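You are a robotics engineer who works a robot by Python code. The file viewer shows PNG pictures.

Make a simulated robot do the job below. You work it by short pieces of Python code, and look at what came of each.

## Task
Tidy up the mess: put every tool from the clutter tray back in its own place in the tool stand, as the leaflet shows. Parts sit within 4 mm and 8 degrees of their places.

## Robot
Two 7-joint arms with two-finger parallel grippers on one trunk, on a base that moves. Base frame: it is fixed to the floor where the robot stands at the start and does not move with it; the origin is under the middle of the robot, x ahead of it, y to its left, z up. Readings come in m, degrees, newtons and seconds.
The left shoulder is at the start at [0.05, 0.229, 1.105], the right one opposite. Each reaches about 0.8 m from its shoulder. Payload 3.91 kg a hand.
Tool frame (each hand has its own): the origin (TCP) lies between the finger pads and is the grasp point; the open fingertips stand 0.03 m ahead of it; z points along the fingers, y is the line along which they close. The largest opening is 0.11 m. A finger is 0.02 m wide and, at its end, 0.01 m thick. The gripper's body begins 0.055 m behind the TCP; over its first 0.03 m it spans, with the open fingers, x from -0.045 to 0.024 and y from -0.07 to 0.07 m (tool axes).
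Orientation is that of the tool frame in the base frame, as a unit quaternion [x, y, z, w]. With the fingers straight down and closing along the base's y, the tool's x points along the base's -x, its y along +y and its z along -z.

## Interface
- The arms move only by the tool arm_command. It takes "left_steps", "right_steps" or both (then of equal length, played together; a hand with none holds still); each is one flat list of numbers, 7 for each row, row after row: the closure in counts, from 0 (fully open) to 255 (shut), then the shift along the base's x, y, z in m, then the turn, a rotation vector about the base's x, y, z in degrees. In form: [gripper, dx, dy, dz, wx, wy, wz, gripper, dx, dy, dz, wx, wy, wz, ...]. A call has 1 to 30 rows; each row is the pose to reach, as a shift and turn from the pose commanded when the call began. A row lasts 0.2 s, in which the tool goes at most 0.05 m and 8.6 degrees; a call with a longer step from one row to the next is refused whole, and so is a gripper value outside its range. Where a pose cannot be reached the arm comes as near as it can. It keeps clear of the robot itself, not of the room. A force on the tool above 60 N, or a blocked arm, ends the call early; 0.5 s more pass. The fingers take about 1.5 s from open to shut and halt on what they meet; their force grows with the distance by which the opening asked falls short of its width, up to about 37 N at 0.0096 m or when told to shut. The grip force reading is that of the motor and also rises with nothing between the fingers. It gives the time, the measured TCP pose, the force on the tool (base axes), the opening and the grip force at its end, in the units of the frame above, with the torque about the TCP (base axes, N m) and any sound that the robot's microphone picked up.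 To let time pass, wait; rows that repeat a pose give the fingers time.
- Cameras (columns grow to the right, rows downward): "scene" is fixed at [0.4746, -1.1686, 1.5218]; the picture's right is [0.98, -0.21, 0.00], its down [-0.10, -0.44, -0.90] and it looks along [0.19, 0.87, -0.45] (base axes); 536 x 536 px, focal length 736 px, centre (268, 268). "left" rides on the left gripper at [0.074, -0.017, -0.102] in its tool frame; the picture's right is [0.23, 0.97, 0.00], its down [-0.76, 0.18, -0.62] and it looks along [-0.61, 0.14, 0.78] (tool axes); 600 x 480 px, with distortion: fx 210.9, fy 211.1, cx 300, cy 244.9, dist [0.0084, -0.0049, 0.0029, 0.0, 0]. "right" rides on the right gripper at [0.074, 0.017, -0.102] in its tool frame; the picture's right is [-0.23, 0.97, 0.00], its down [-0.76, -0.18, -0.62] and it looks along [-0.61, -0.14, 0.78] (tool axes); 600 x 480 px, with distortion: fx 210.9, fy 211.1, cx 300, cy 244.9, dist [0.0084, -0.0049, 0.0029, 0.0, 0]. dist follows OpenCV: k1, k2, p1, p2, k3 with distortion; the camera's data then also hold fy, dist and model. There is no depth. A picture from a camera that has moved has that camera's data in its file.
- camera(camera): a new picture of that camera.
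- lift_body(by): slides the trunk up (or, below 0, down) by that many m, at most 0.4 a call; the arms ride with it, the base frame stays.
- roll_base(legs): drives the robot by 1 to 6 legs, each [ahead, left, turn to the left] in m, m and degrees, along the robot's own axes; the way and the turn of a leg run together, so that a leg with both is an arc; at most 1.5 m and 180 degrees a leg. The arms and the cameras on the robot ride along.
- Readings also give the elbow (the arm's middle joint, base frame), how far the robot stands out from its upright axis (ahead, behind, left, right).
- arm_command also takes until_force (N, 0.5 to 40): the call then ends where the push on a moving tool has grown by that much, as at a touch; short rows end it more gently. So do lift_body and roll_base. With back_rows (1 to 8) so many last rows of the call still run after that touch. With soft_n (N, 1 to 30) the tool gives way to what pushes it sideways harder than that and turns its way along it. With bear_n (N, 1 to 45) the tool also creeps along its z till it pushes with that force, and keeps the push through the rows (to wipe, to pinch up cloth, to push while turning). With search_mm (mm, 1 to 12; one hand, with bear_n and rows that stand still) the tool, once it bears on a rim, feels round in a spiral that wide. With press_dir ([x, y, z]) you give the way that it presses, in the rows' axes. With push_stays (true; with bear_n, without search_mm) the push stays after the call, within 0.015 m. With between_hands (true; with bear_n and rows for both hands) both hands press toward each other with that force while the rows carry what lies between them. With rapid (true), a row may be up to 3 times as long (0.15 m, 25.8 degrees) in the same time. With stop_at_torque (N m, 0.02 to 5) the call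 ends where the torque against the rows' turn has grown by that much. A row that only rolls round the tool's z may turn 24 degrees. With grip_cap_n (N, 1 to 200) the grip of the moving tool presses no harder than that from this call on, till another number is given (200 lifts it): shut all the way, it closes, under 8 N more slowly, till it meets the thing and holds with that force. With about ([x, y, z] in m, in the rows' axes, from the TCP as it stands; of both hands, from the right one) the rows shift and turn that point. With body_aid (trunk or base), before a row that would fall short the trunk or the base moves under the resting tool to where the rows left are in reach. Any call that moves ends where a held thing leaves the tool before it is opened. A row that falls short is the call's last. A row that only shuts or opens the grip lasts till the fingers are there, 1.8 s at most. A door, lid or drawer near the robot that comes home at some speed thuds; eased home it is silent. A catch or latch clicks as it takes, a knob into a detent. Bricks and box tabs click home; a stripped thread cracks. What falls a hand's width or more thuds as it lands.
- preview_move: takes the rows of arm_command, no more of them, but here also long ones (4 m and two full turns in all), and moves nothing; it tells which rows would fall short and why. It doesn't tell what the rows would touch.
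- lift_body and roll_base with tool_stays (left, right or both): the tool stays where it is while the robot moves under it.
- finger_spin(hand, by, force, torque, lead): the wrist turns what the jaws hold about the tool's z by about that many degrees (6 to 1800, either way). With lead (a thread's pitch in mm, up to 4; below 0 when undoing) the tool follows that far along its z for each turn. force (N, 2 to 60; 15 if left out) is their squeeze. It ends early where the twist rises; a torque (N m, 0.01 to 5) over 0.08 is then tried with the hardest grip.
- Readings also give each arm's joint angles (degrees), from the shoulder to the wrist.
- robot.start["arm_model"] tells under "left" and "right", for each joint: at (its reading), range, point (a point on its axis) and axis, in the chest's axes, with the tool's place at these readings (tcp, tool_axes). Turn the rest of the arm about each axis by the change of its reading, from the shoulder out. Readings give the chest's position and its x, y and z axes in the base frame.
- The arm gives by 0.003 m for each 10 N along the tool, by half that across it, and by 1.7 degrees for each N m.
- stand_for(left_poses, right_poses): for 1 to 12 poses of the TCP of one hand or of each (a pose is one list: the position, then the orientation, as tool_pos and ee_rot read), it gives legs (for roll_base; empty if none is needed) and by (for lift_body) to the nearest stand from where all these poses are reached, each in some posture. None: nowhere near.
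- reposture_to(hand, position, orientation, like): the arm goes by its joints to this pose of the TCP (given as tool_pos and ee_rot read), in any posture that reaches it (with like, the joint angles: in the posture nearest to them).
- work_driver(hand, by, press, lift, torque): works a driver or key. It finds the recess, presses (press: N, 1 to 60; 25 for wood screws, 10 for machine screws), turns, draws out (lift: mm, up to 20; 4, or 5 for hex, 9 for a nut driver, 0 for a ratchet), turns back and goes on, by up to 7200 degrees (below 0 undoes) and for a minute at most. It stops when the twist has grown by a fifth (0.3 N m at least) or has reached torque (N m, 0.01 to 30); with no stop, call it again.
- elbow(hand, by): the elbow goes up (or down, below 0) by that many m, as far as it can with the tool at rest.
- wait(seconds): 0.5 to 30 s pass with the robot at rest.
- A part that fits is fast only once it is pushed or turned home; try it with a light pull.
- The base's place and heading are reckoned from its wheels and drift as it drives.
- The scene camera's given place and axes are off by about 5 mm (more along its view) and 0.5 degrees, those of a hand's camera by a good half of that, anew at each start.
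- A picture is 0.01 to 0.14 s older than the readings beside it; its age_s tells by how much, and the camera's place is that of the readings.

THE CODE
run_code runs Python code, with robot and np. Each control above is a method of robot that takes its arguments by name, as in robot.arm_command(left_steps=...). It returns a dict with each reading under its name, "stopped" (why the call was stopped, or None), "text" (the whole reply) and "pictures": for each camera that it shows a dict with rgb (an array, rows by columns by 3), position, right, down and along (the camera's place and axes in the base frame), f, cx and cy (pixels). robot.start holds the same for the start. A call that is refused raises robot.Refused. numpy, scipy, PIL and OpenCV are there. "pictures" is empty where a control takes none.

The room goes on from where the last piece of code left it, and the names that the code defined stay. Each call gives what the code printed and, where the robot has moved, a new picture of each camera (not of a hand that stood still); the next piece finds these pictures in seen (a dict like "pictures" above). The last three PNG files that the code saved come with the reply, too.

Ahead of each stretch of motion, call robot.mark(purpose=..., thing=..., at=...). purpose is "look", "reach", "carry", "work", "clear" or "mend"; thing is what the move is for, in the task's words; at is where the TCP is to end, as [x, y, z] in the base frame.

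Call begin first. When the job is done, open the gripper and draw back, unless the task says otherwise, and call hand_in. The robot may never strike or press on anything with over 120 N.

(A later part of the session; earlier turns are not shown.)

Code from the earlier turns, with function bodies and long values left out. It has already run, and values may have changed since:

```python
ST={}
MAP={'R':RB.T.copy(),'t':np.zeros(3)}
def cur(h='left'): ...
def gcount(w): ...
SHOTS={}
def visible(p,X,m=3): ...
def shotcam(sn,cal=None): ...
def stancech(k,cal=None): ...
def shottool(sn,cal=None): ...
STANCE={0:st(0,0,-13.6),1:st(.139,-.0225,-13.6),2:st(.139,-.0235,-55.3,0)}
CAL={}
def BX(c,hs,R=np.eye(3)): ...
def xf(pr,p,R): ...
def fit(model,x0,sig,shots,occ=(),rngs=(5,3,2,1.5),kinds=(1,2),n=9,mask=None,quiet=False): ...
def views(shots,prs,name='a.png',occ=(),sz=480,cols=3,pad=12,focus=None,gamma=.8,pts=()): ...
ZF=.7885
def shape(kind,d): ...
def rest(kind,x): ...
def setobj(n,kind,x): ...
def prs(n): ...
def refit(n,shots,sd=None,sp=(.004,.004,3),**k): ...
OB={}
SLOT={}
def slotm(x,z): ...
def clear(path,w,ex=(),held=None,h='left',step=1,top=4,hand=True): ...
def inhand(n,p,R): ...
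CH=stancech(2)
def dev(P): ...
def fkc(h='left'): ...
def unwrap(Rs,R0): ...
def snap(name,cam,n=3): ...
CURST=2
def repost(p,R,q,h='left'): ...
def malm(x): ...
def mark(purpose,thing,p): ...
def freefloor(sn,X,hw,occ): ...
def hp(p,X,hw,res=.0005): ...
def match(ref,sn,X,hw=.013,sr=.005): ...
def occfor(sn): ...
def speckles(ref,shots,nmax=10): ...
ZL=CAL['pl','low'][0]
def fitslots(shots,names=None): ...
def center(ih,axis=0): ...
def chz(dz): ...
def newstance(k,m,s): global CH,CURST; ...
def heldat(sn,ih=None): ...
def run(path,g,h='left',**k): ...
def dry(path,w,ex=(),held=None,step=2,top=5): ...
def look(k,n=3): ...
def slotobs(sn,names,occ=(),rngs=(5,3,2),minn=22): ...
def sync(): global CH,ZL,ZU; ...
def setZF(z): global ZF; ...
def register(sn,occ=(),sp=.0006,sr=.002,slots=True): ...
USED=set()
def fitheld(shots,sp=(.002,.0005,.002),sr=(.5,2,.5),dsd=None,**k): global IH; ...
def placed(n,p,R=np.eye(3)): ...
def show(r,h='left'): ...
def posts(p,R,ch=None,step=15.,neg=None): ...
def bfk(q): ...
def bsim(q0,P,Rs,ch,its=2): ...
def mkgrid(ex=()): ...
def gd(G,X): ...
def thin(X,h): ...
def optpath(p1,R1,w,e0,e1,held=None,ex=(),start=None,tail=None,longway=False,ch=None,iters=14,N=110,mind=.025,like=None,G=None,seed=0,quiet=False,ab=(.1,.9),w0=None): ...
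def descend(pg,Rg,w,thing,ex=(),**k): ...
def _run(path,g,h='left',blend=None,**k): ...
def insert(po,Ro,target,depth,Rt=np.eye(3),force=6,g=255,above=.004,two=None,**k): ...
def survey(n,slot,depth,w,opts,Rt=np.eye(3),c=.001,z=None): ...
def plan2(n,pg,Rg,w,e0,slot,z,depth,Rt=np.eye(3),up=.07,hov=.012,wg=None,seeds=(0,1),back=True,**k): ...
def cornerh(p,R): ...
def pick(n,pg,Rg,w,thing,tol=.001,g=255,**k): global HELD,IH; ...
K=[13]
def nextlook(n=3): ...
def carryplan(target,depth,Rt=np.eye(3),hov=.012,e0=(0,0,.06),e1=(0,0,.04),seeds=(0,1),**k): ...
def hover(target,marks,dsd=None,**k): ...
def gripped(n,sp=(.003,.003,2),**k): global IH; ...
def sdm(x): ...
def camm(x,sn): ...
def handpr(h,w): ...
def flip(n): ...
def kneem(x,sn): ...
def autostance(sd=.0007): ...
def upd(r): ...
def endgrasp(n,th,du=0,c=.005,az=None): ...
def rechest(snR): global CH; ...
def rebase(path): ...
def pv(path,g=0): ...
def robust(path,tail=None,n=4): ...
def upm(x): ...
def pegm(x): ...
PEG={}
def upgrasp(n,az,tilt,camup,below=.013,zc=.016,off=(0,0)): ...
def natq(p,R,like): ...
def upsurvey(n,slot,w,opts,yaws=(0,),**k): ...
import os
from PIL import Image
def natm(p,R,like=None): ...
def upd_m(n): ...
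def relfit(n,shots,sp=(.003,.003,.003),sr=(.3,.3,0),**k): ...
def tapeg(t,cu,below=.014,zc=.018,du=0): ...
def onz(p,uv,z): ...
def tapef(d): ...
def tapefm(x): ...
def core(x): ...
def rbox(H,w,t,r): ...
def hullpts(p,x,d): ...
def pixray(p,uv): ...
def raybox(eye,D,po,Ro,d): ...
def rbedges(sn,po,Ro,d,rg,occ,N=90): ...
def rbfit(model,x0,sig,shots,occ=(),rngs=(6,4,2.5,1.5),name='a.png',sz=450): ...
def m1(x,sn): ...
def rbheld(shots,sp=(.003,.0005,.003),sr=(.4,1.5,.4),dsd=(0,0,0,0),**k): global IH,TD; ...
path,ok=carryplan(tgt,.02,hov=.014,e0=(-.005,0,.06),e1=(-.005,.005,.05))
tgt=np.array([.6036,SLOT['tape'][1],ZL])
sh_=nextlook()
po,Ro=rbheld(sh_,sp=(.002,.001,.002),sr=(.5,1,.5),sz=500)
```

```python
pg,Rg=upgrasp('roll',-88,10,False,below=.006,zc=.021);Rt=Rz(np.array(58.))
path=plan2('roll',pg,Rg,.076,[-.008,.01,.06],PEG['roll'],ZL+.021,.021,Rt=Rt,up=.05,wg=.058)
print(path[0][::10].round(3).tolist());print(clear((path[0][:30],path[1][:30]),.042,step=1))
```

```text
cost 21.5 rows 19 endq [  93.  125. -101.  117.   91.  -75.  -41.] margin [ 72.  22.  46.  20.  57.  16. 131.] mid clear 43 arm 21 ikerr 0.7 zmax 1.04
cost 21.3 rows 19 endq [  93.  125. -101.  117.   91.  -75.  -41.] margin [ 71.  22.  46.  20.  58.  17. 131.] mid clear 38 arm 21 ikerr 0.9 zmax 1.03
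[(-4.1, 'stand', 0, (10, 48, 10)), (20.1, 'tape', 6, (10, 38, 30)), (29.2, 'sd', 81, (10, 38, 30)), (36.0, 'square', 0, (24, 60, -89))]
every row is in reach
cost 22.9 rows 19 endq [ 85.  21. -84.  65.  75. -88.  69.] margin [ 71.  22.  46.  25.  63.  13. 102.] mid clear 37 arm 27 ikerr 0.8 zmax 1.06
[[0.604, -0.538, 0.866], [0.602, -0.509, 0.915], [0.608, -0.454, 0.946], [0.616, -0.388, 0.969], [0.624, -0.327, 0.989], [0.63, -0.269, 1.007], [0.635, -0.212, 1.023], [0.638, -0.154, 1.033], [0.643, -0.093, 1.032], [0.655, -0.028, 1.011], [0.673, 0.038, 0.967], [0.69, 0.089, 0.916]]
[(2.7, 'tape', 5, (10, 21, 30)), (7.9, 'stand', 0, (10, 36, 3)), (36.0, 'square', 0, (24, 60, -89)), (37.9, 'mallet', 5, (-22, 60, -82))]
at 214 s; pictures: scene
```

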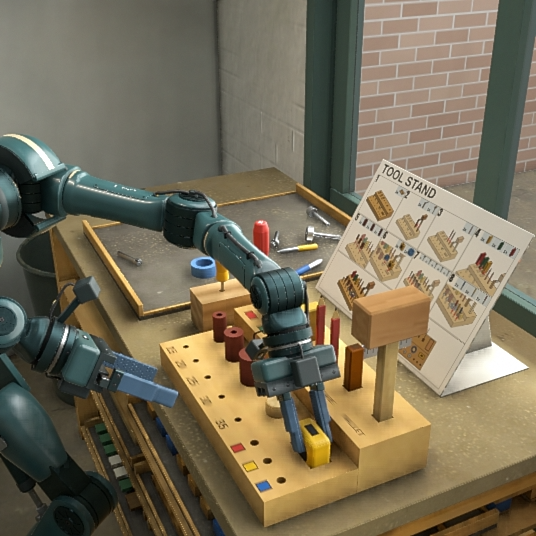

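```python
path=plan2('roll',pg,Rg,.076,[-.002,.012,.075],PEG['roll'],ZL+.021,.021,Rt=Rt,up=.05,back=False,seeds=(1,))
c0=clear((path[0][:30],path[1][:30]),.044,step=1);print(c0);assert c0[0][0]>4
mark('clear','tape measure',path[0][-1])
r=run(path,(gcount(.044),gcount(.076),.25,.7),gstart=gcount(.044))
sh_=nextlook();print('read-fk',((cur()[0]-fkc()[0])*1e3).round(1))
x=relfit('roll',sh_[:1]);d=x[:3]-OB['roll']['p'];print((d*1e3).round(1))
views([sh_[0],sh_[2]],upd_m('roll')(x),sz=600,cols=2)
```

```text
cost 21.5 rows 20 endq [  94.  125. -102.  117.   91.  -76.  -41.] margin [ 71.  22.  45.  22.  58.  17. 131.] mid clear 39 arm 25 ikerr 0.7 zmax 1.04
[(-4.1, 'stand', 0, (10, 48, 10)), (21.6, 'tape', 0, (10, -38, 3)), (34.8, 'sd', 75, (10, 38, 30)), (35.2, 'mallet', 6, (-22, 60, -68))]
every row is in reach
[(5.6, 'tape', 0, (10, -22, 3)), (6.9, 'stand', 0, (10, 37, 3)), (35.2, 'mallet', 6, (-22, 60, -68)), (36.0, 'square', 0, (24, 60, -89))]
t 219.5  | p [0.6956 0.107  0.8708] F [ 0.4 -0.2 -0.7] T [-0.02  0.    0.01] open 0.0759 gf 0.0 q [ 92. 125. -91. 119.  95. -84. -39.] elb [0.48 0.35 1.06]
  err mm [-1.6 -1.8 -1.5] deg [ 0.2  -0.07  0.95] cmd-fk [1.6 1.8 1.5] trunk 0.22
read-fk [-0.   1.7 -3.8]
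fit [ 0.6973  0.1029  0.7923 -0.3679 -0.098   0.    ] sd [0.0001 0.0003 0.0004 0.2483 0.2669 0.    ] {'L48': (65, 0.25)}
[-0.  -0.6  4.8]
at 220 s; pictures: scene, left, a.png
```

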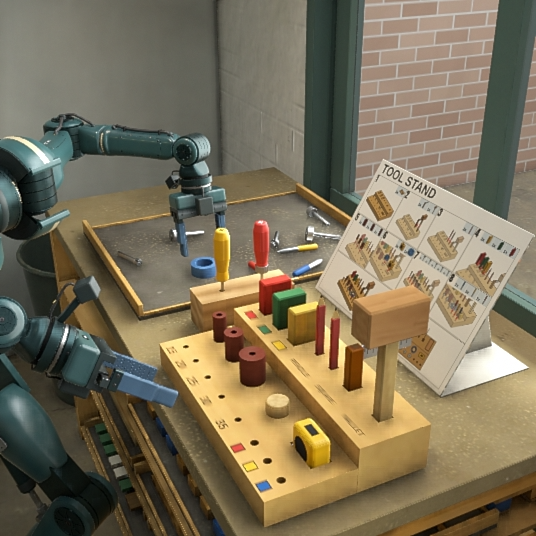

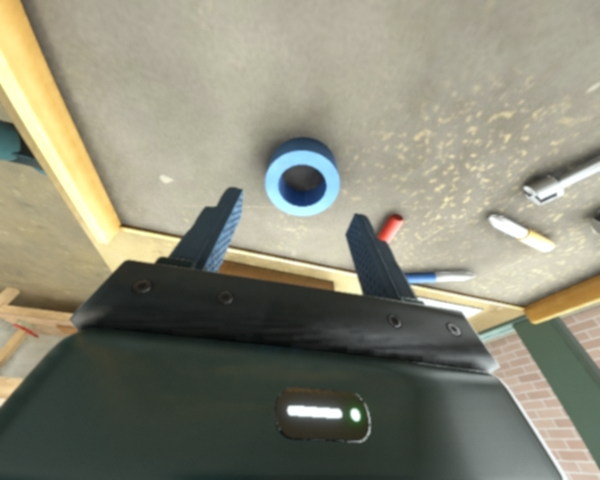

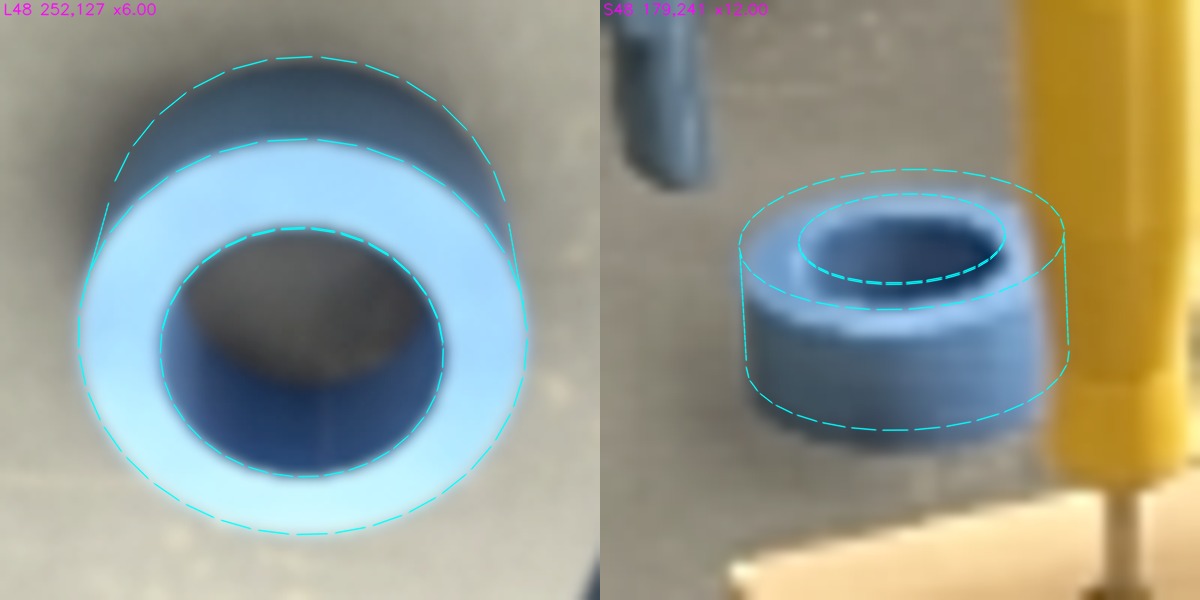

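```python
OB['roll']['p']=x[:3]-[0,0,.0005]
pg,Rg=upgrasp('roll',-88,10,False,below=.006,zc=.021)
pick('roll',pg,Rg,.076,'blue tape roll',tol=.002)
K[0]+=1;sn='L%d'%K[0];snap(sn,'left',4);IH=inhand('roll',*shottool(sn));IH=(IH[0]*[1,0,1],IH[1]);print('read-fk',((cur()[0]-fkc()[0])*1e3).round(1))
po,Ro=fitheld([sn],sp=(.002,.0004,.003),sr=(.3,.5,.3));print(IH[0])
views([sn],heldat(sn),sz=600,cols=1)
```

```text
[(8.7, 'roll', 52, (3, 38, 30)), (103.5, 'rim', 76, (-10, -48, 30))]

  err mm [ 0.3  1.2 -4.4] deg [ 0.2  -0.14  0.48] cmd-fk [ 0.5 -0.2  5.2] trunk 0.224
  corner above floor 7.3 F [-0.3 -0.2 -0.5]
t 221.6  | p [0.6957 0.1088 0.8307] F [0.  0.1 0.3] T [-0.   -0.01  0.01] open 0.0562 gf 36.8 q [ 91. 125. -98. 118.  92. -76. -40.] elb [0.48 0.35 1.05]
  err mm [-0.8  0.3 -0.1] deg [ 0.11  0.   -0.04] cmd-fk [ 1.3 -0.5  5.3] trunk 0.224
  corner above floor 11.7
read-fk [-0.9  0.8  0.3]
shift [ 1.3 -0.   2.8] turn [-0.  -0.3  0. ] d [23.9 29.1 18.5] | end [0.6969 0.1037 0.7888] axis [-0.     0.005  1.   ] yaw -0.0
[ 0.0027 -0.      0.0417]
at 222 s; pictures: scene, left, a.png
```

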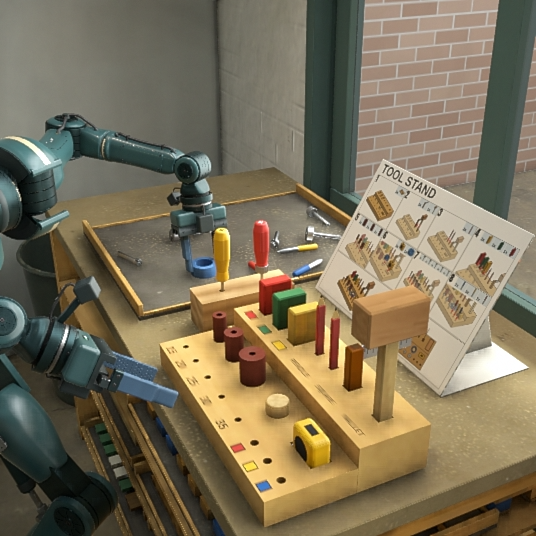

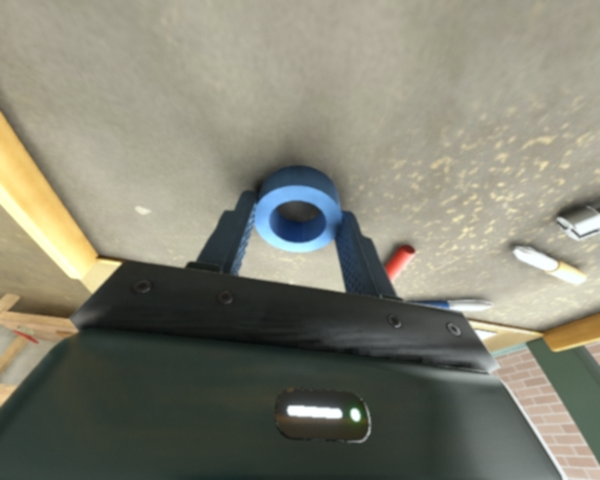

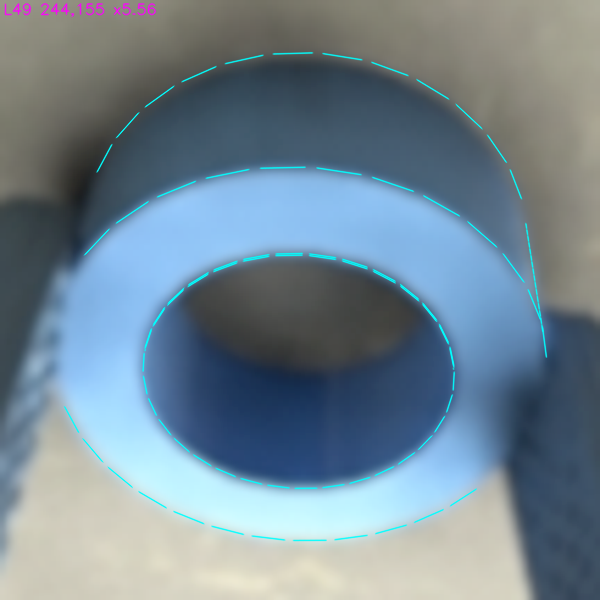

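```python
for sn,p in SHOTS.items():
    if p['cam']=='left' and sn[1:].isdigit() and int(sn[1:])>=24:
        c=dict(CAL);c.pop(('sh',sn),None);tp0=shottool(sn,c)[0];M=p['MAP'];rd=M['R']@np.array(p['tp'])+M['t']
        chz_=np.array(p['chest'][0])[2];stz=stancech(p['stance'])[0][2]
        print(sn,'read-fk z %.1f'%((rd-tp0)[2]*1e3),'chest %.4f'%chz_,'stance %.4f'%stz,'diff %.1f'%((chz_-stz)*1e3),'trunk %.3f'%(.178-p['dz']), 'R corr z %.1f'%(CAL['sh','R'+sn[1:]][2]*1e3) if ('sh','R'+sn[1:]) in CAL else '')
```

```text
L24 read-fk z 0.2 chest 1.0611 stance 1.0616 diff -0.5 trunk 0.221 
L25 read-fk z 0.0 chest 1.0611 stance 1.0616 diff -0.5 trunk 0.221 
L26 read-fk z 2.0 chest 1.0626 stance 1.0616 diff 1.0 trunk 0.221 R corr z -0.2
L27 read-fk z 0.2 chest 1.0630 stance 1.0626 diff 0.4 trunk 0.220 R corr z -0.2
L28 read-fk z 1.2 chest 1.0630 stance 1.0626 diff 0.4 trunk 0.220 
L29 read-fk z -0.9 chest 1.0643 stance 1.0626 diff 1.7 trunk 0.220 R corr z -0.4
L30 read-fk z 0.1 chest 1.0643 stance 1.0626 diff 1.7 trunk 0.220 R corr z -0.5
L31 read-fk z -0.6 chest 1.0618 stance 1.0626 diff -0.8 trunk 0.220 
L32 read-fk z -0.6 chest 1.0620 stance 1.0626 diff -0.6 trunk 0.220 
L33 read-fk z 1.2 chest 1.0646 stance 1.0626 diff 2.0 trunk 0.220 R corr z 1.0
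L34 read-fk z -0.3 chest 1.0646 stance 1.0646 diff -0.0 trunk 0.218 R corr z -0.4
L35 read-fk z 0.4 chest 1.0646 stance 1.0646 diff -0.0 trunk 0.218 R corr z -0.4
L36 read-fk z -1.3 chest 1.0643 stance 1.0646 diff -0.3 trunk 0.218 R corr z -0.9
L37 read-fk z 0.2 chest 1.0643 stance 1.0646 diff -0.3 trunk 0.218 
L38 read-fk z -0.0 chest 1.0651 stance 1.0646 diff 0.5 trunk 0.218 R corr z -0.3
L39 read-fk z 1.7 chest 1.0651 stance 1.0646 diff 0.5 trunk 0.218 R corr z -0.3
L40 read-fk z -4.1 chest 1.0611 stance 1.0646 diff -3.5 trunk 0.218 
L41 read-fk z -4.3 chest 1.0611 stance 1.0646 diff -3.5 trunk 0.218 
L42 read-fk z 0.2 chest 1.0655 stance 1.0646 diff 0.9 trunk 0.218 R corr z -0.3
L43 read-fk z 0.1 chest 1.0650 stance 1.0646 diff 0.4 trunk 0.218 R corr z -0.9
L44 read-fk z -1.3 chest 1.0618 stance 1.0646 diff -2.8 trunk 0.218 
L45 read-fk z -2.8 chest 1.0618 stance 1.0646 diff -2.8 trunk 0.218 
L46 read-fk z -1.7 chest 1.0628 stance 1.0646 diff -1.8 trunk 0.218 R corr z -2.2
L47 read-fk z -2.0 chest 1.0629 stance 1.0646 diff -1.7 trunk 0.218 R corr z -2.0
L48 read-fk z -3.8 chest 1.0592 stance 1.0626 diff -3.4 trunk 0.220 
L49 read-fk z 0.3 chest 1.0592 stance 1.0586 diff 0.6 trunk 0.224
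at 222 s; pictures: none, as the robot has not moved
```

```python
def autostance(sd=.0004):
    z=ST['chest position'][2]-.0006;zc=stancech(CURST)[0][2]
    if abs(z-zc)>1.5e-4: newstance(max(STANCE)+1,CAL['st',CURST]+[0,0,z-zc,0],[.0005,.0005,sd,.0005])
autostance();print(CH[0],ST['chest position'],((cur()[0]-fkc()[0])*1e3).round(1))
tgt=np.array([*PEG['roll'][:2],ZL+.0208])
path,ok=carryplan(tgt,.021,Rt=Rt,hov=.012,e1=(0,0,.05))
print(ok)
if ok:
    mark('carry','blue tape roll',path[0][-1]-[0,0,.033])
    run(path,255);print('read-fk',((cur()[0]-fkc()[0])*1e3).round(1))
    po,Ro,sh_=hover(tgt,pegm(PEG['roll']))
    views(sh_,heldat(sh_[0])+pegm(PEG['roll']),sz=600,name='b.png')
```

```text
[ 0.139  -0.0235  1.0586] [0.1399, 0.0109, 1.0592] [-0.9  0.8  0.3]
cost 23.1 rows 19 endq [ 85.  20. -81.  64.  74. -91.  69.] margin [ 73.  22.  49.  24.  58.  14. 103.] mid clear 38 arm 23 ikerr 1.1 zmax 1.06
cost 23.2 rows 19 endq [ 84.  20. -81.  64.  73. -91.  69.] margin [ 74.  22.  49.  24.  54.  15. 103.] mid clear 35 arm 22 ikerr 0.8 zmax 1.07
[(18.2, 'stand', 117, (-23, 12, 46)), (24.3, 'pegs', 117, (3, -29, 42)), (31.7, 'dbig', 117, (10, 38, 30)), (36.7, 'sd', 45, (-13, -25, 44))]
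every row is in reach
True
t 225.9  | p [ 0.598  -0.441   0.8939] F [ 0.5 -0.1  0.2] T [-0.04  0.02 -0.02] open 0.0562 gf 36.8 q [ 87.  20. -80.  64.  75. -94.  69.] elb [ 0.59 -0.13  1.05]
  err mm [-0.8  0.4 -4.5] deg [ 0.29 -0.36  0.69] cmd-fk [ 0.8 -0.4  4.5] trunk 0.224
read-fk [-0.2  0.8  0.1]
  R50 10 marks, rms 0.08 corr [ 0.3  0.2 -0.4 -0.3  0.1  0.3]
  L50 8 marks, rms 0.23 corr [-0.3  0.2 -1.2  2.  -0.2  2.3]
shift [-0.6 -0.   0.9] turn [ 0.1 -0.4 -0. ] d [23.9 29.1 18.5] | end [ 0.6026 -0.4436  0.8502] axis [-0.011 -0.002  1.   ] yaw 58.8
off [-0.   0.5  5.5]
at 226 s; pictures: scene, left, a.png, b.png
```

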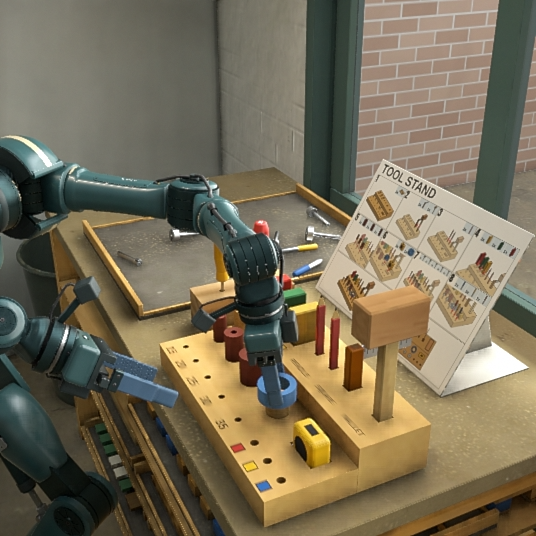

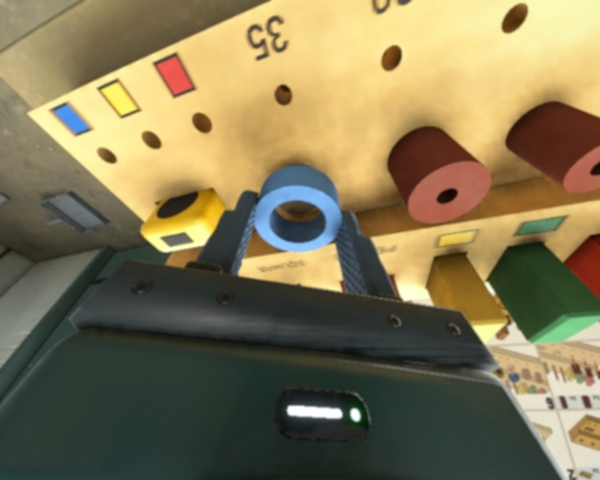

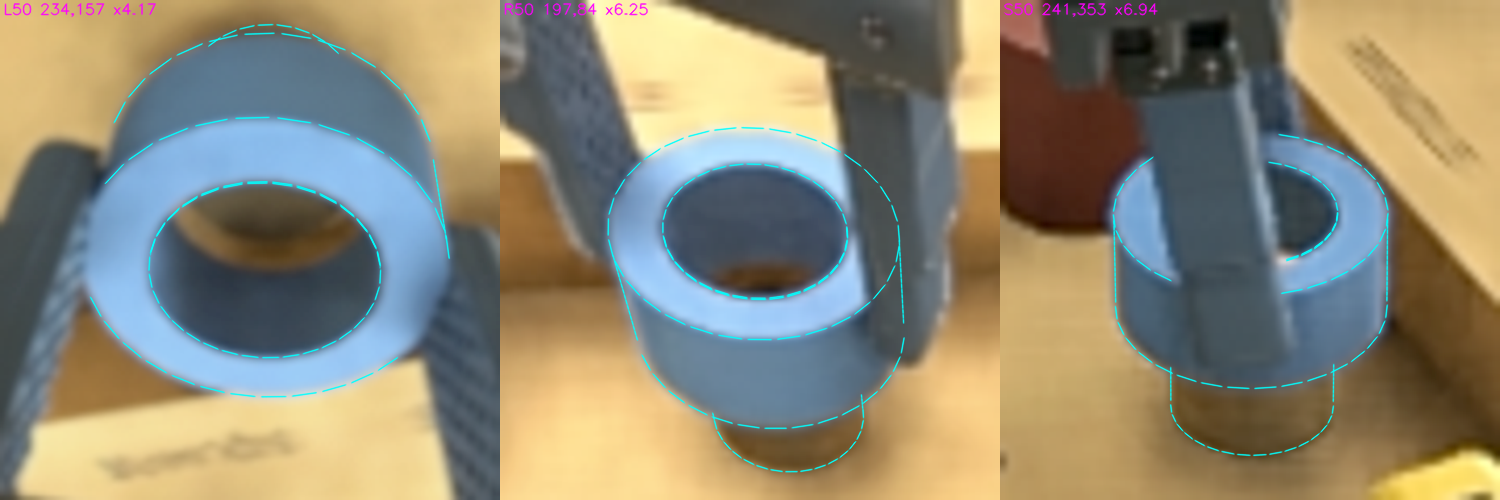

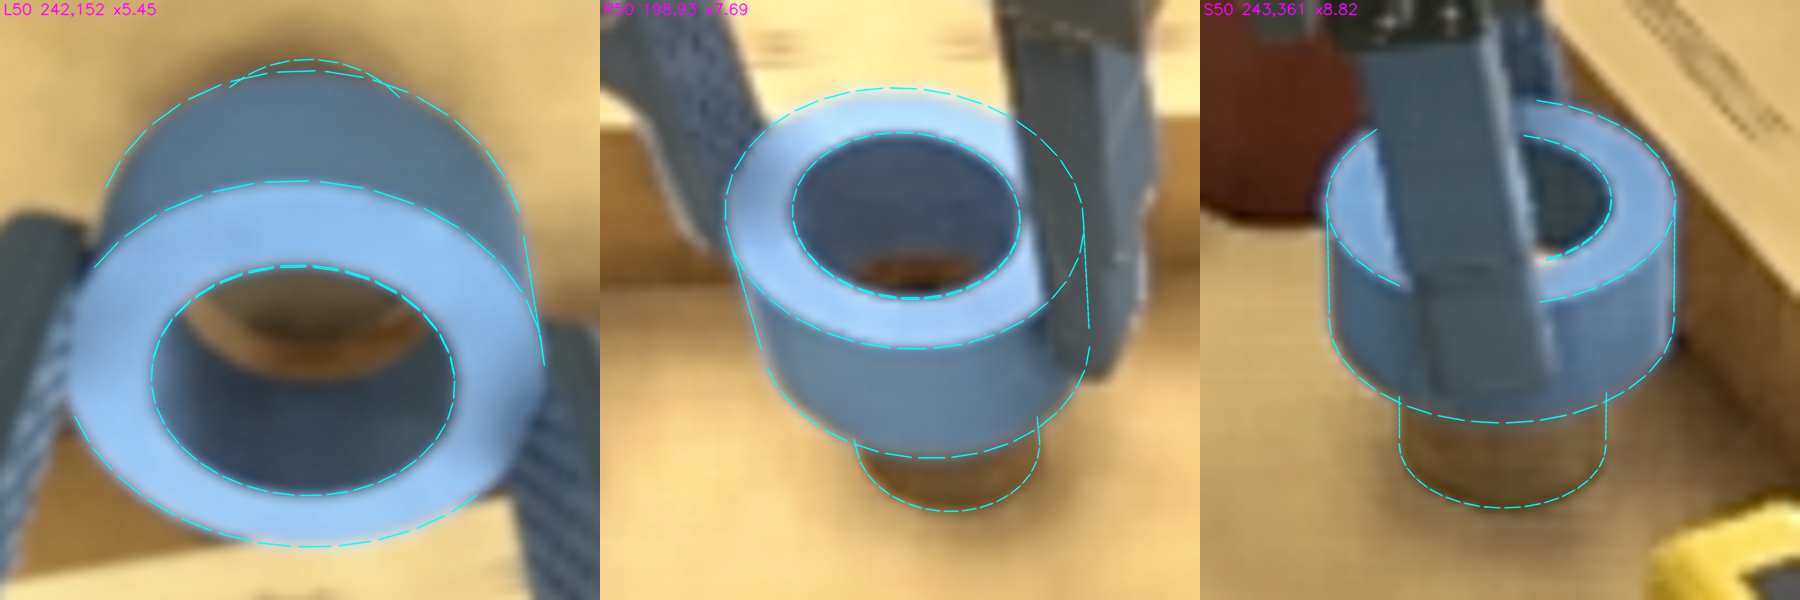

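```python
e=insert(po,Ro,tgt,.0213,Rt=Rt,force=9,two=False,above=.002)
print((MAP['R']@ST['left_force']).round(1))
sh_=nextlook();register(sh_[1],heldat(sh_[0]));po,Ro=fitheld(sh_);print(((po-[*tgt[:2],ZL])*1e3).round(1))
views(sh_,heldat(sh_[0]),sz=500)
```

```text
t 227.6  | p [ 0.5996 -0.4399  0.8684] F [ 2.  -2.4  1.5] T [-0.06 -0.03  0.02] open 0.0562 gf 36.4 q [ 84.  20. -80.  64.  73. -91.  69.] elb [ 0.6  -0.13  1.03]
  err mm [0.5 0.6 0.5] deg [-0.42  0.    0.4 ] cmd-fk [ 0.3 -1.   4. ] trunk 0.224
  end rel. to rim [  0.5   0.3 -20.8]
[ 2.  -2.4  1.5]
  R51 10 marks, rms 0.09 corr [ 0.2  0.2 -0.5 -0.5  0.1  0. ]
shift [ 0.3 -0.2  0.3] turn [-0.  -1.9  0. ] d [23.9 29.1 18.5] | end [ 0.6037 -0.4446  0.8249] axis [-0.028  0.025  0.999] yaw 58.3
[ 1.1 -0.4  1. ]
at 228 s; pictures: scene, left, a.png
```

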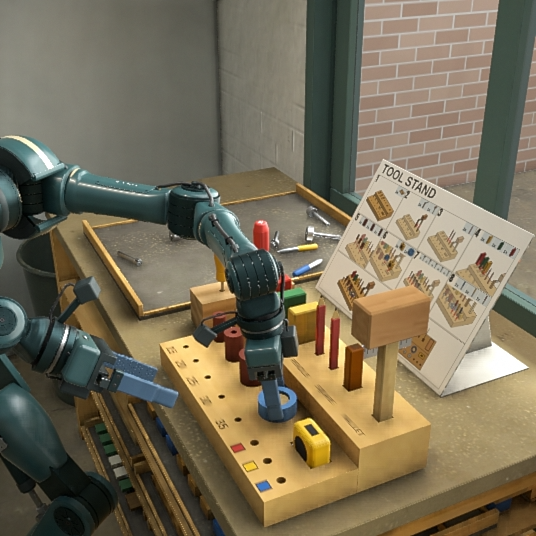

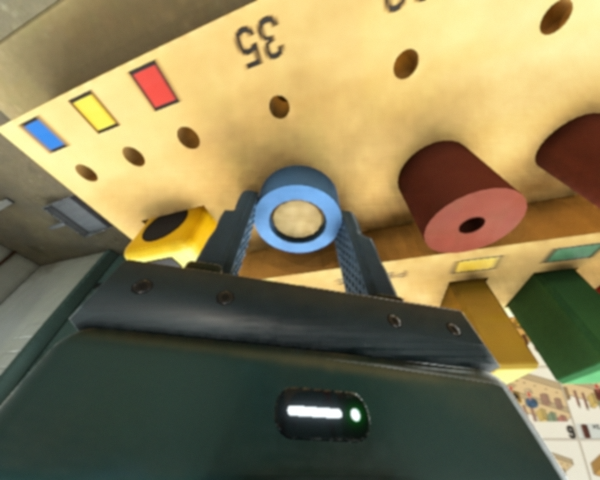

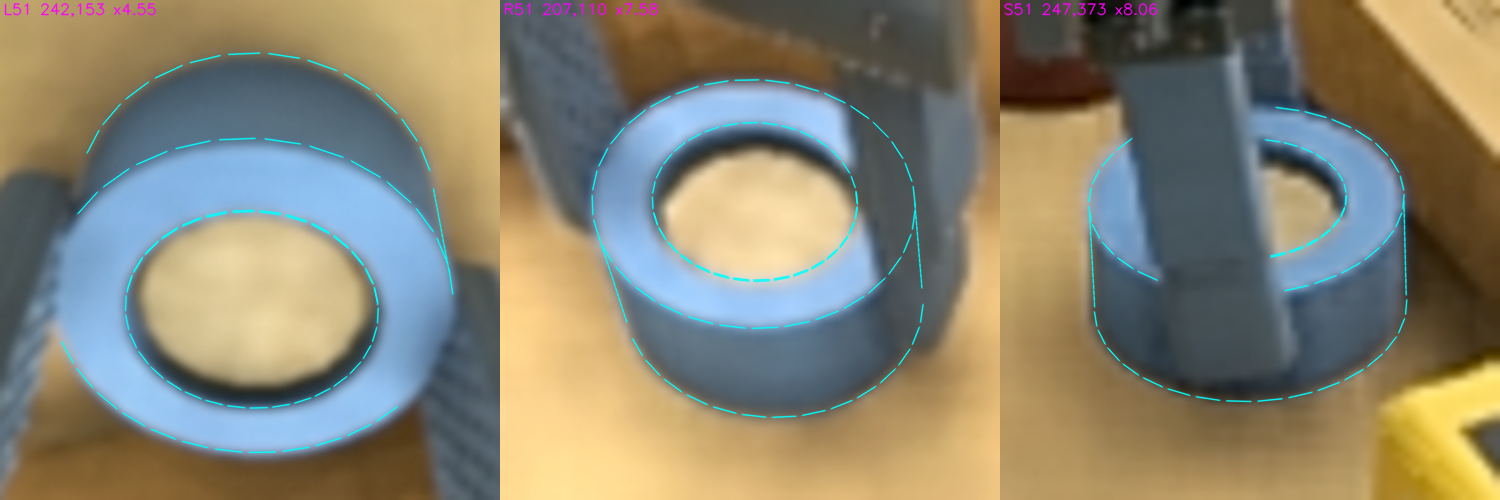

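```python
placed('roll',[*PEG['roll'][:2],ZL]);HELD=None
for sn,p in SHOTS.items():
    if p['cam']=='left' and sn[1:].isdigit() and int(sn[1:])>=10 and ('sh',sn) not in CAL:
        dz=np.array(p['chest'][0])[2]-.0006-stancech(p['stance'])[0][2];z0=p['position'].copy()
        CAL['sh',sn]=np.array([0,0,dz,0,0,0.]);p.update(shotcam(sn))
        if sn in('L40','L44','L48'): print(sn,((p['position']-z0)*1e3).round(1))
def bestviews(n,k=6,since=0,dmax=.4):
    o=OB[n];X=o['p']+o['R'][:,2]*np.linspace(0,o['d'][0]+(o['d'][2] if o['kind']=='bit' else 0),5)[:,None];out=[]
    for sn,p in SHOTS.items():
        if p['cam']!='left' or not sn[1:].isdigit() or int(sn[1:])<since: continue
        d=np.linalg.norm(p['position']-X[2])
        if d<dmax and ((X-p['position'])@p['along']>.02).all() and all(visible(p,x,2) for x in X[[0,2,4]]): out.append((d,sn))
    return [s for d,s in sorted(out)[:k]]
BV={n:bestviews(n) for n in ['b15','b20','b25','b30','b35','pred','pyellow','pblue']};print(BV)
T_=[]
for n in ['b15','b20','b25','b30','b35']:
    views((BV[n]+['S51']*4)[:4],[BX(OB[n]['p'],[.0005]*3)],focus=prs(n),sz=330,cols=4,name='t.png',pad=8);T_.append(np.array(Image.open('t.png')))
os.remove('t.png');Image.fromarray(np.vstack(T_)).save('a.png')
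```

```text
L40 [ 0.   0.  -4.1]
L44 [ 0.   0.  -3.4]
L48 [ 0.  0. -4.]
{'b15': ['L37', 'L36', 'L12', 'L18', 'L15', 'L1'], 'b20': ['L45', 'L44', 'L27', 'L24', 'L19', 'L23'], 'b25': ['L41', 'L19', 'L40', 'L18', 'L31', 'L23'], 'b30': ['L10', 'L19', 'L9', 'L18', 'L12', 'L16'], 'b35': ['L44', 'L19', 'L21', 'L40', 'L18', 'L32'], 'pred': ['L31'], 'pyellow': ['L19', 'L49', 'L40', 'L32', 'L48', 'L31'], 'pblue': []}
at 228 s; pictures: a.png
```

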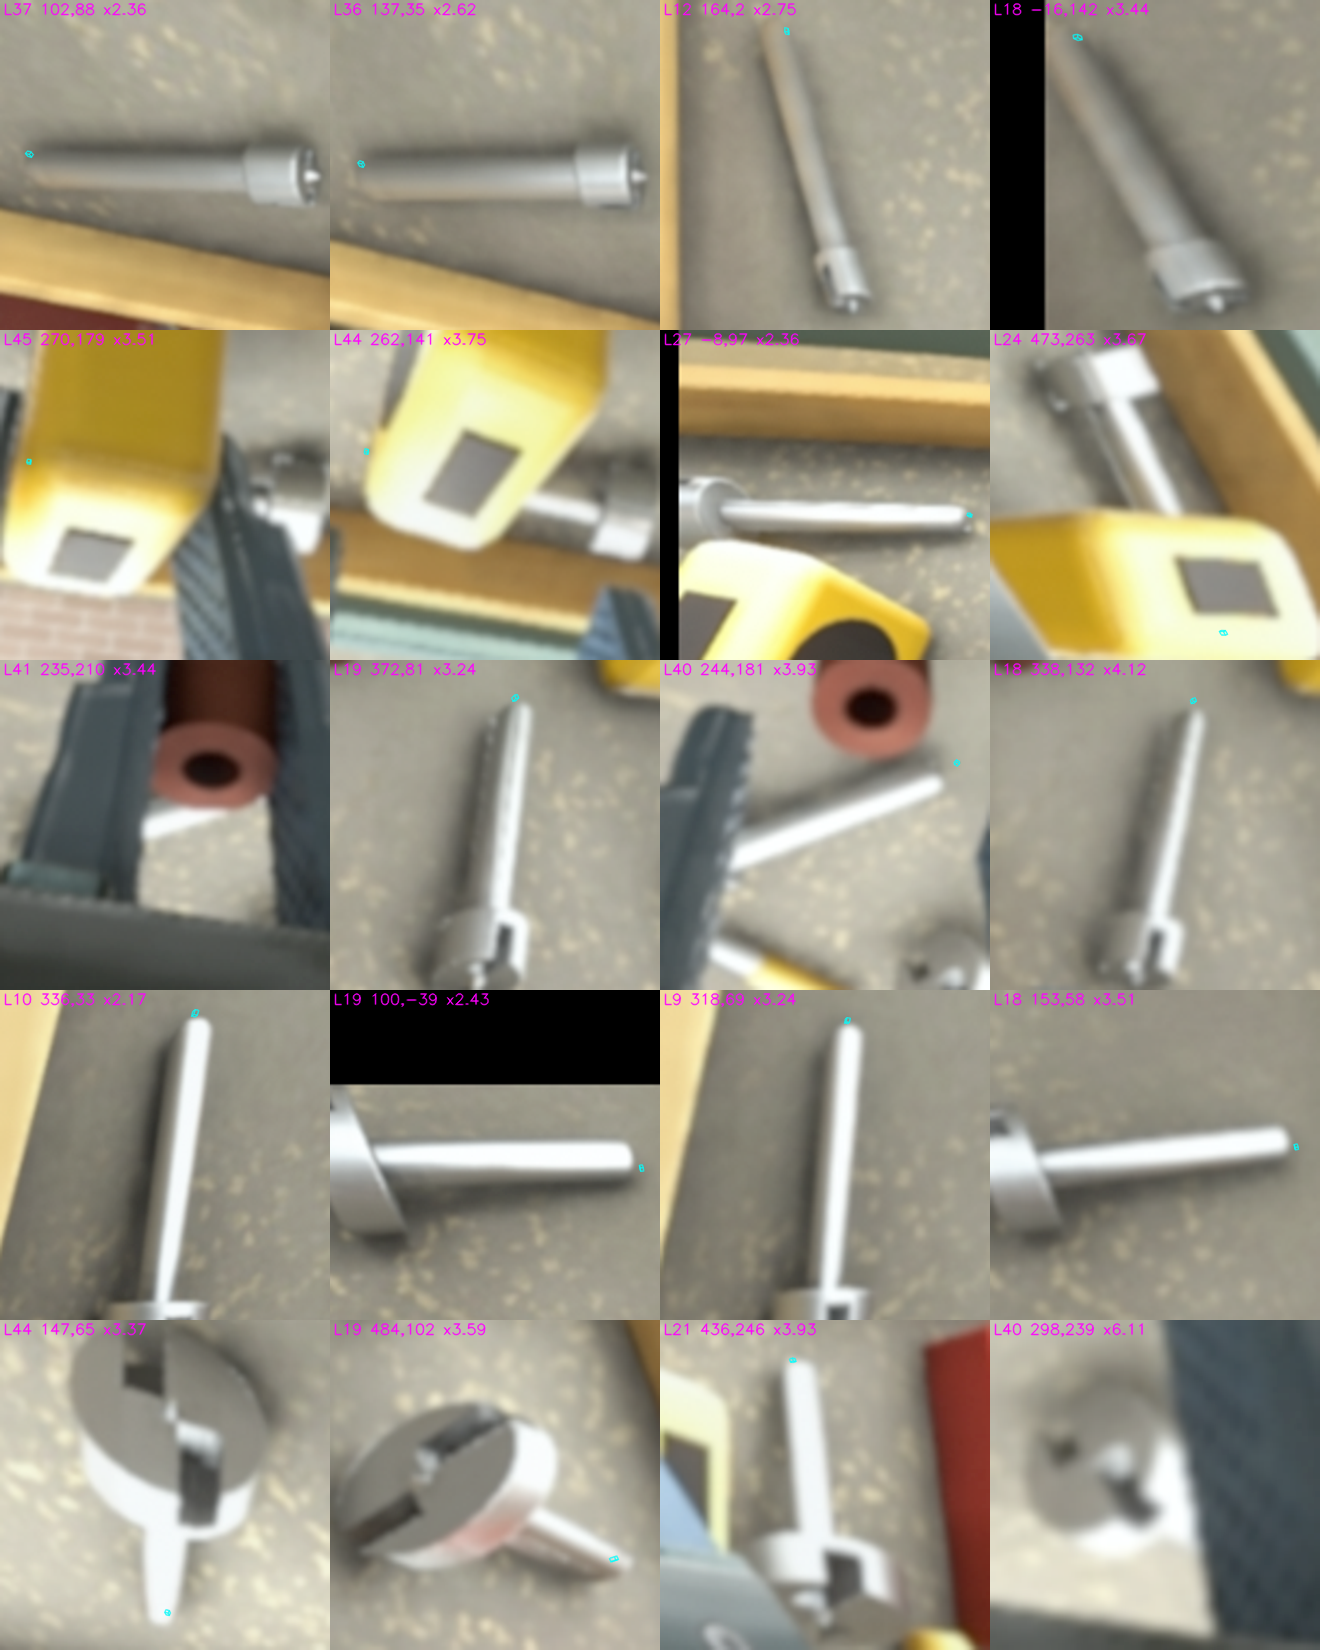

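```python
setobj('b15','bit',[.552,.274,-72,.066,.005,.013,.0075])
VS={'b15':['L37','L36','L12','L18','L31','L32'],'b20':['L44','L27','L24','L23','L40','L41'],'b25':['L19','L18','L31','L32','L48','L49'],'b30':['L10','L19','L9','L18','L12','L16'],'b35':['L44','L45','L19','L21','L18','L32']}
refit('b15',VS['b15'],sd=[.003,.001,.002,.001],sp=(.004,.004,3))
views(VS['b15'],prs('b15'),sz=450,cols=3,name='a.png')
d=OB['b15']['d']
setobj('b30','bit',[.770,.297,-175,d[0],d[1],d[2],.015]);refit('b30',VS['b30'],sd=[.003,.0003,.002,.001]);views(VS['b30'],prs('b30'),sz=450,cols=3,name='b.png')
setobj('b35','bit',[1.056,.126,160,d[0],d[1],d[2],.0175]);refit('b35',VS['b35'],sd=[.003,.0003,.002,.001]);views(VS['b35'],prs('b35'),sz=450,cols=3,name='c.png')
```

```text
fit [  0.5519   0.2753 -72.4729   0.0675   0.0046   0.0142   0.0058] sd [0.0002 0.0003 0.136  0.0003 0.0001 0.0001 0.    ] {'L37': (58, 0.55), 'L36': (71, 0.36), 'L12': (69, 0.48), 'L18': (56, 0.57), 'L31': (22, 0.68), 'L32': (22, 0.62)}
fit [   0.7689    0.2978 -173.8535    0.0692    0.0041    0.0141    0.0142] sd [0.0001 0.0001 0.1187 0.0001 0.     0.0001 0.0001] {'L10': (54, 0.48), 'L19': (58, 0.36), 'L9': (59, 0.49), 'L18': (63, 0.25), 'L12': (36, 0.2), 'L16': (37, 0.53)}
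fit [  1.053    0.1248 159.033    0.0689   0.0041   0.0141   0.0169] sd [0.0003 0.0002 0.1099 0.0004 0.0001 0.0003 0.    ] {'L44': (47, 0.65), 'L45': (52, 0.54), 'L19': (60, 0.4), 'L21': (37, 0.37), 'L18': (62, 0.45), 'L32': (24, 1.3)}
at 228 s; pictures: a.png, b.png, c.png
```

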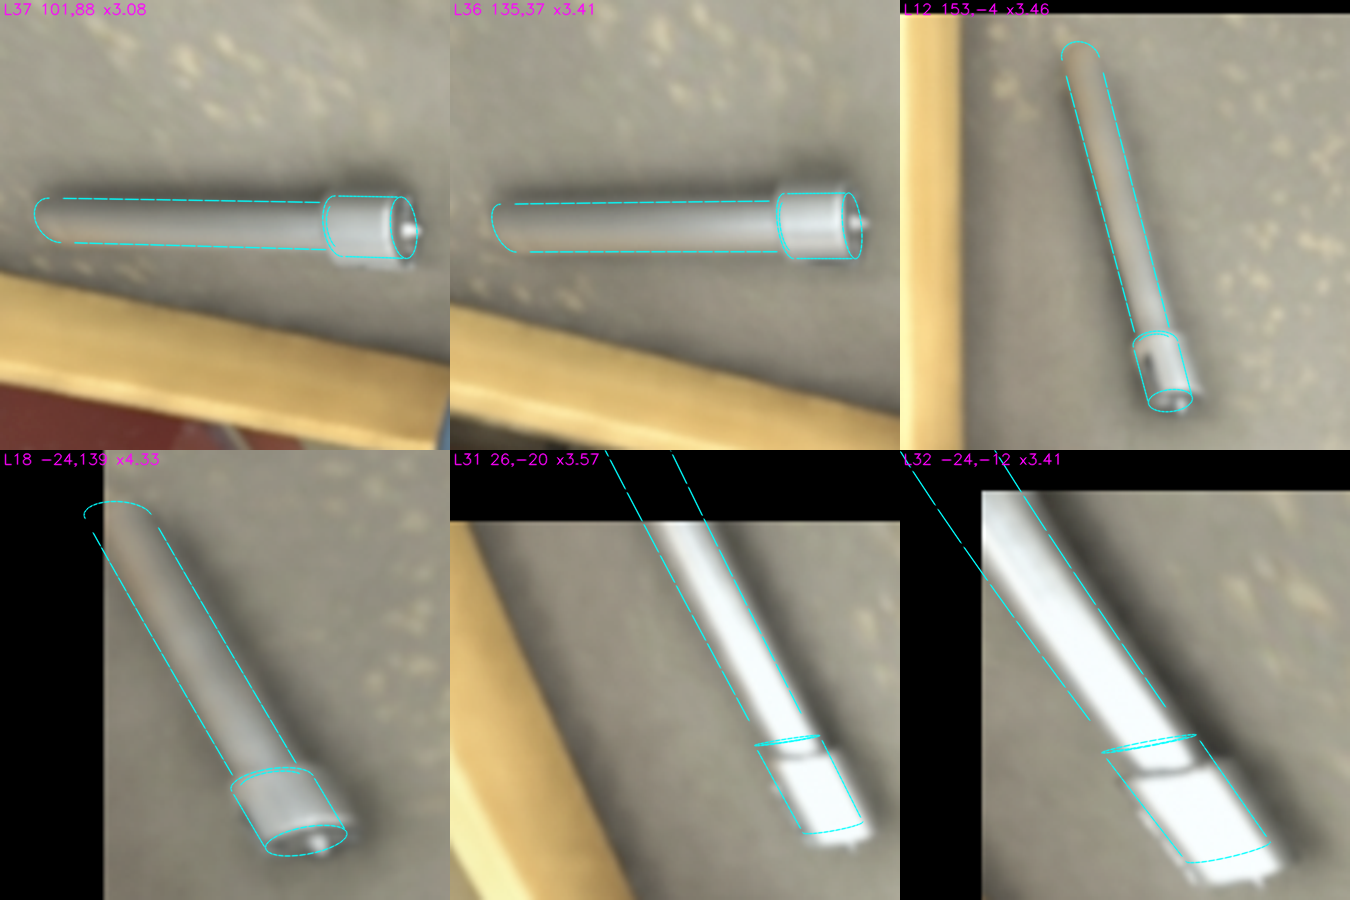

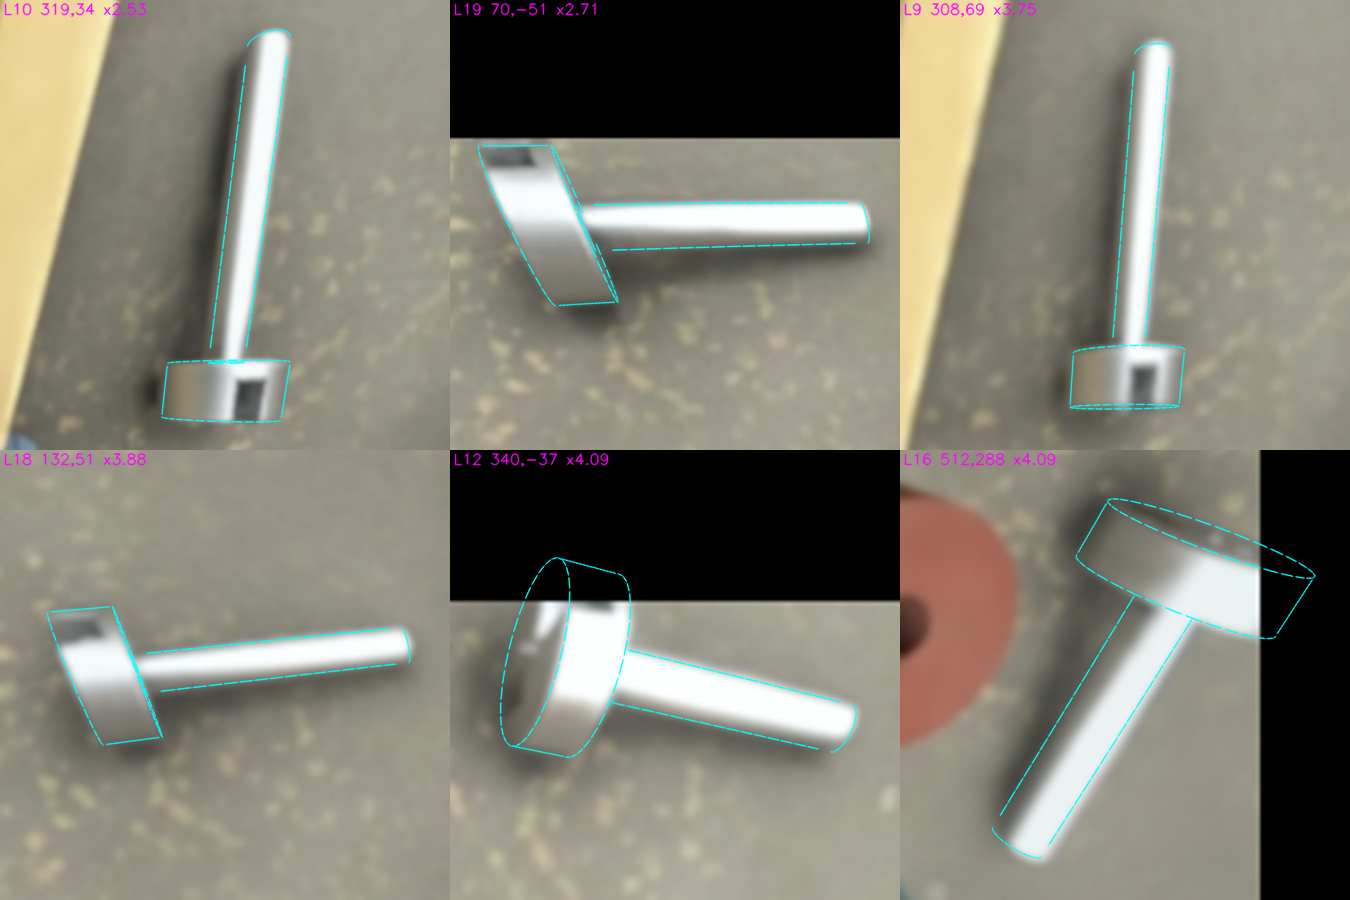

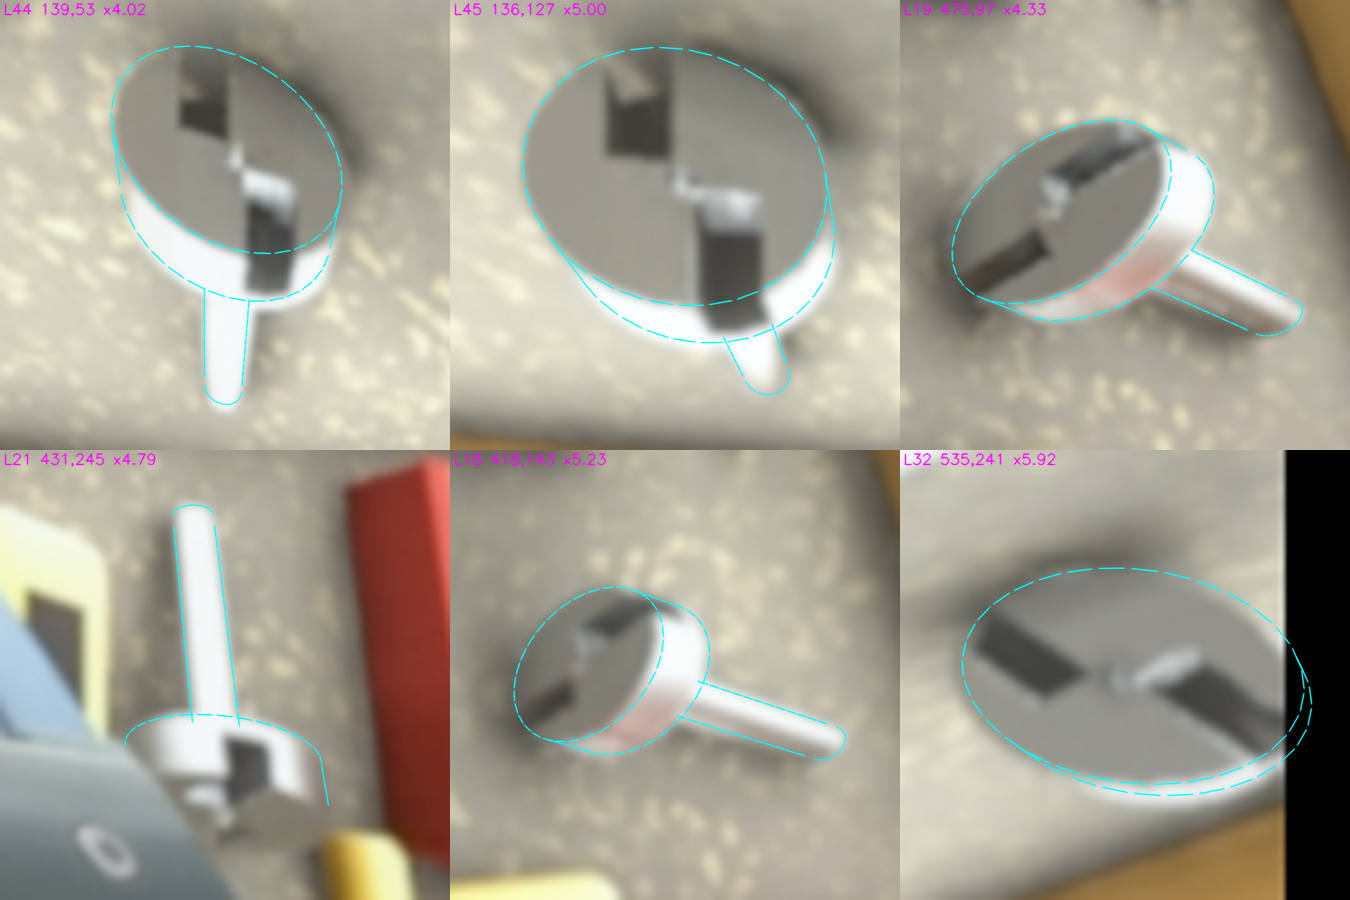

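```python
setobj('b15','bit',[.5525,.2755,-72.3,.069,.0046,.014,.0075]);refit('b15',VS['b15'],sd=[0,0,0,0],sp=(.002,.002,2))
setobj('b25','bit',[.930,.221,-121,.069,.0045,.014,.011]);refit('b25',VS['b25'],sd=[.001,.0002,.0005,.002]);views(VS['b25'],prs('b25'),sz=450,cols=3,name='a.png')
setobj('b20','bit',[1.068,.205,89,.069,.0045,.014,.0115])
tapeocc=xf(shape('tape',[.058,.058,.032]),np.array([.996,.229,ZF]),Rz(np.array(77.5)))
o=OB['b20'];x=fit(lambda x: xf(shape('bit',x[3:]),*rest('bit',x)),o['x'],[.004,.004,3,.001,.0002,.0005,.002],VS['b20']+['S51'],occ=tapeocc);setobj('b20','bit',x)
views(VS['b20']+['S51'],prs('b20'),sz=450,cols=4,name='b.png')
```

```text
fit [  0.552    0.274  -71.007    0.069    0.0046   0.014    0.0075] sd [0.0001 0.0001 0.1381 0.     0.     0.     0.    ] {'L37': (47, 0.46), 'L36': (43, 0.5), 'L12': (55, 0.4), 'L18': (43, 0.45), 'L31': (39, 0.58), 'L32': (28, 0.8)}
fit [   0.9302    0.2158 -124.5309    0.0691    0.005     0.0128    0.0116] sd [0.0003 0.0002 0.2001 0.0003 0.0001 0.0002 0.0001] {'L19': (51, 0.59), 'L18': (52, 0.67), 'L31': (49, 0.41), 'L32': (46, 0.64), 'L48': (29, 0.25), 'L49': (20, 0.82)}
fit [ 1.0689  0.2071 94.3687  0.0665  0.0045  0.0141  0.0121] sd [0.0002 0.0003 0.2375 0.0003 0.0001 0.0002 0.0001] {'L44': (40, 0.44), 'L27': (37, 0.5), 'L24': (29, 0.52), 'L23': (57, 0.24), 'L40': (50, 0.29), 'L41': (58, 0.33), 'S51': (65, 0.44)}
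at 228 s; pictures: a.png, b.png
```

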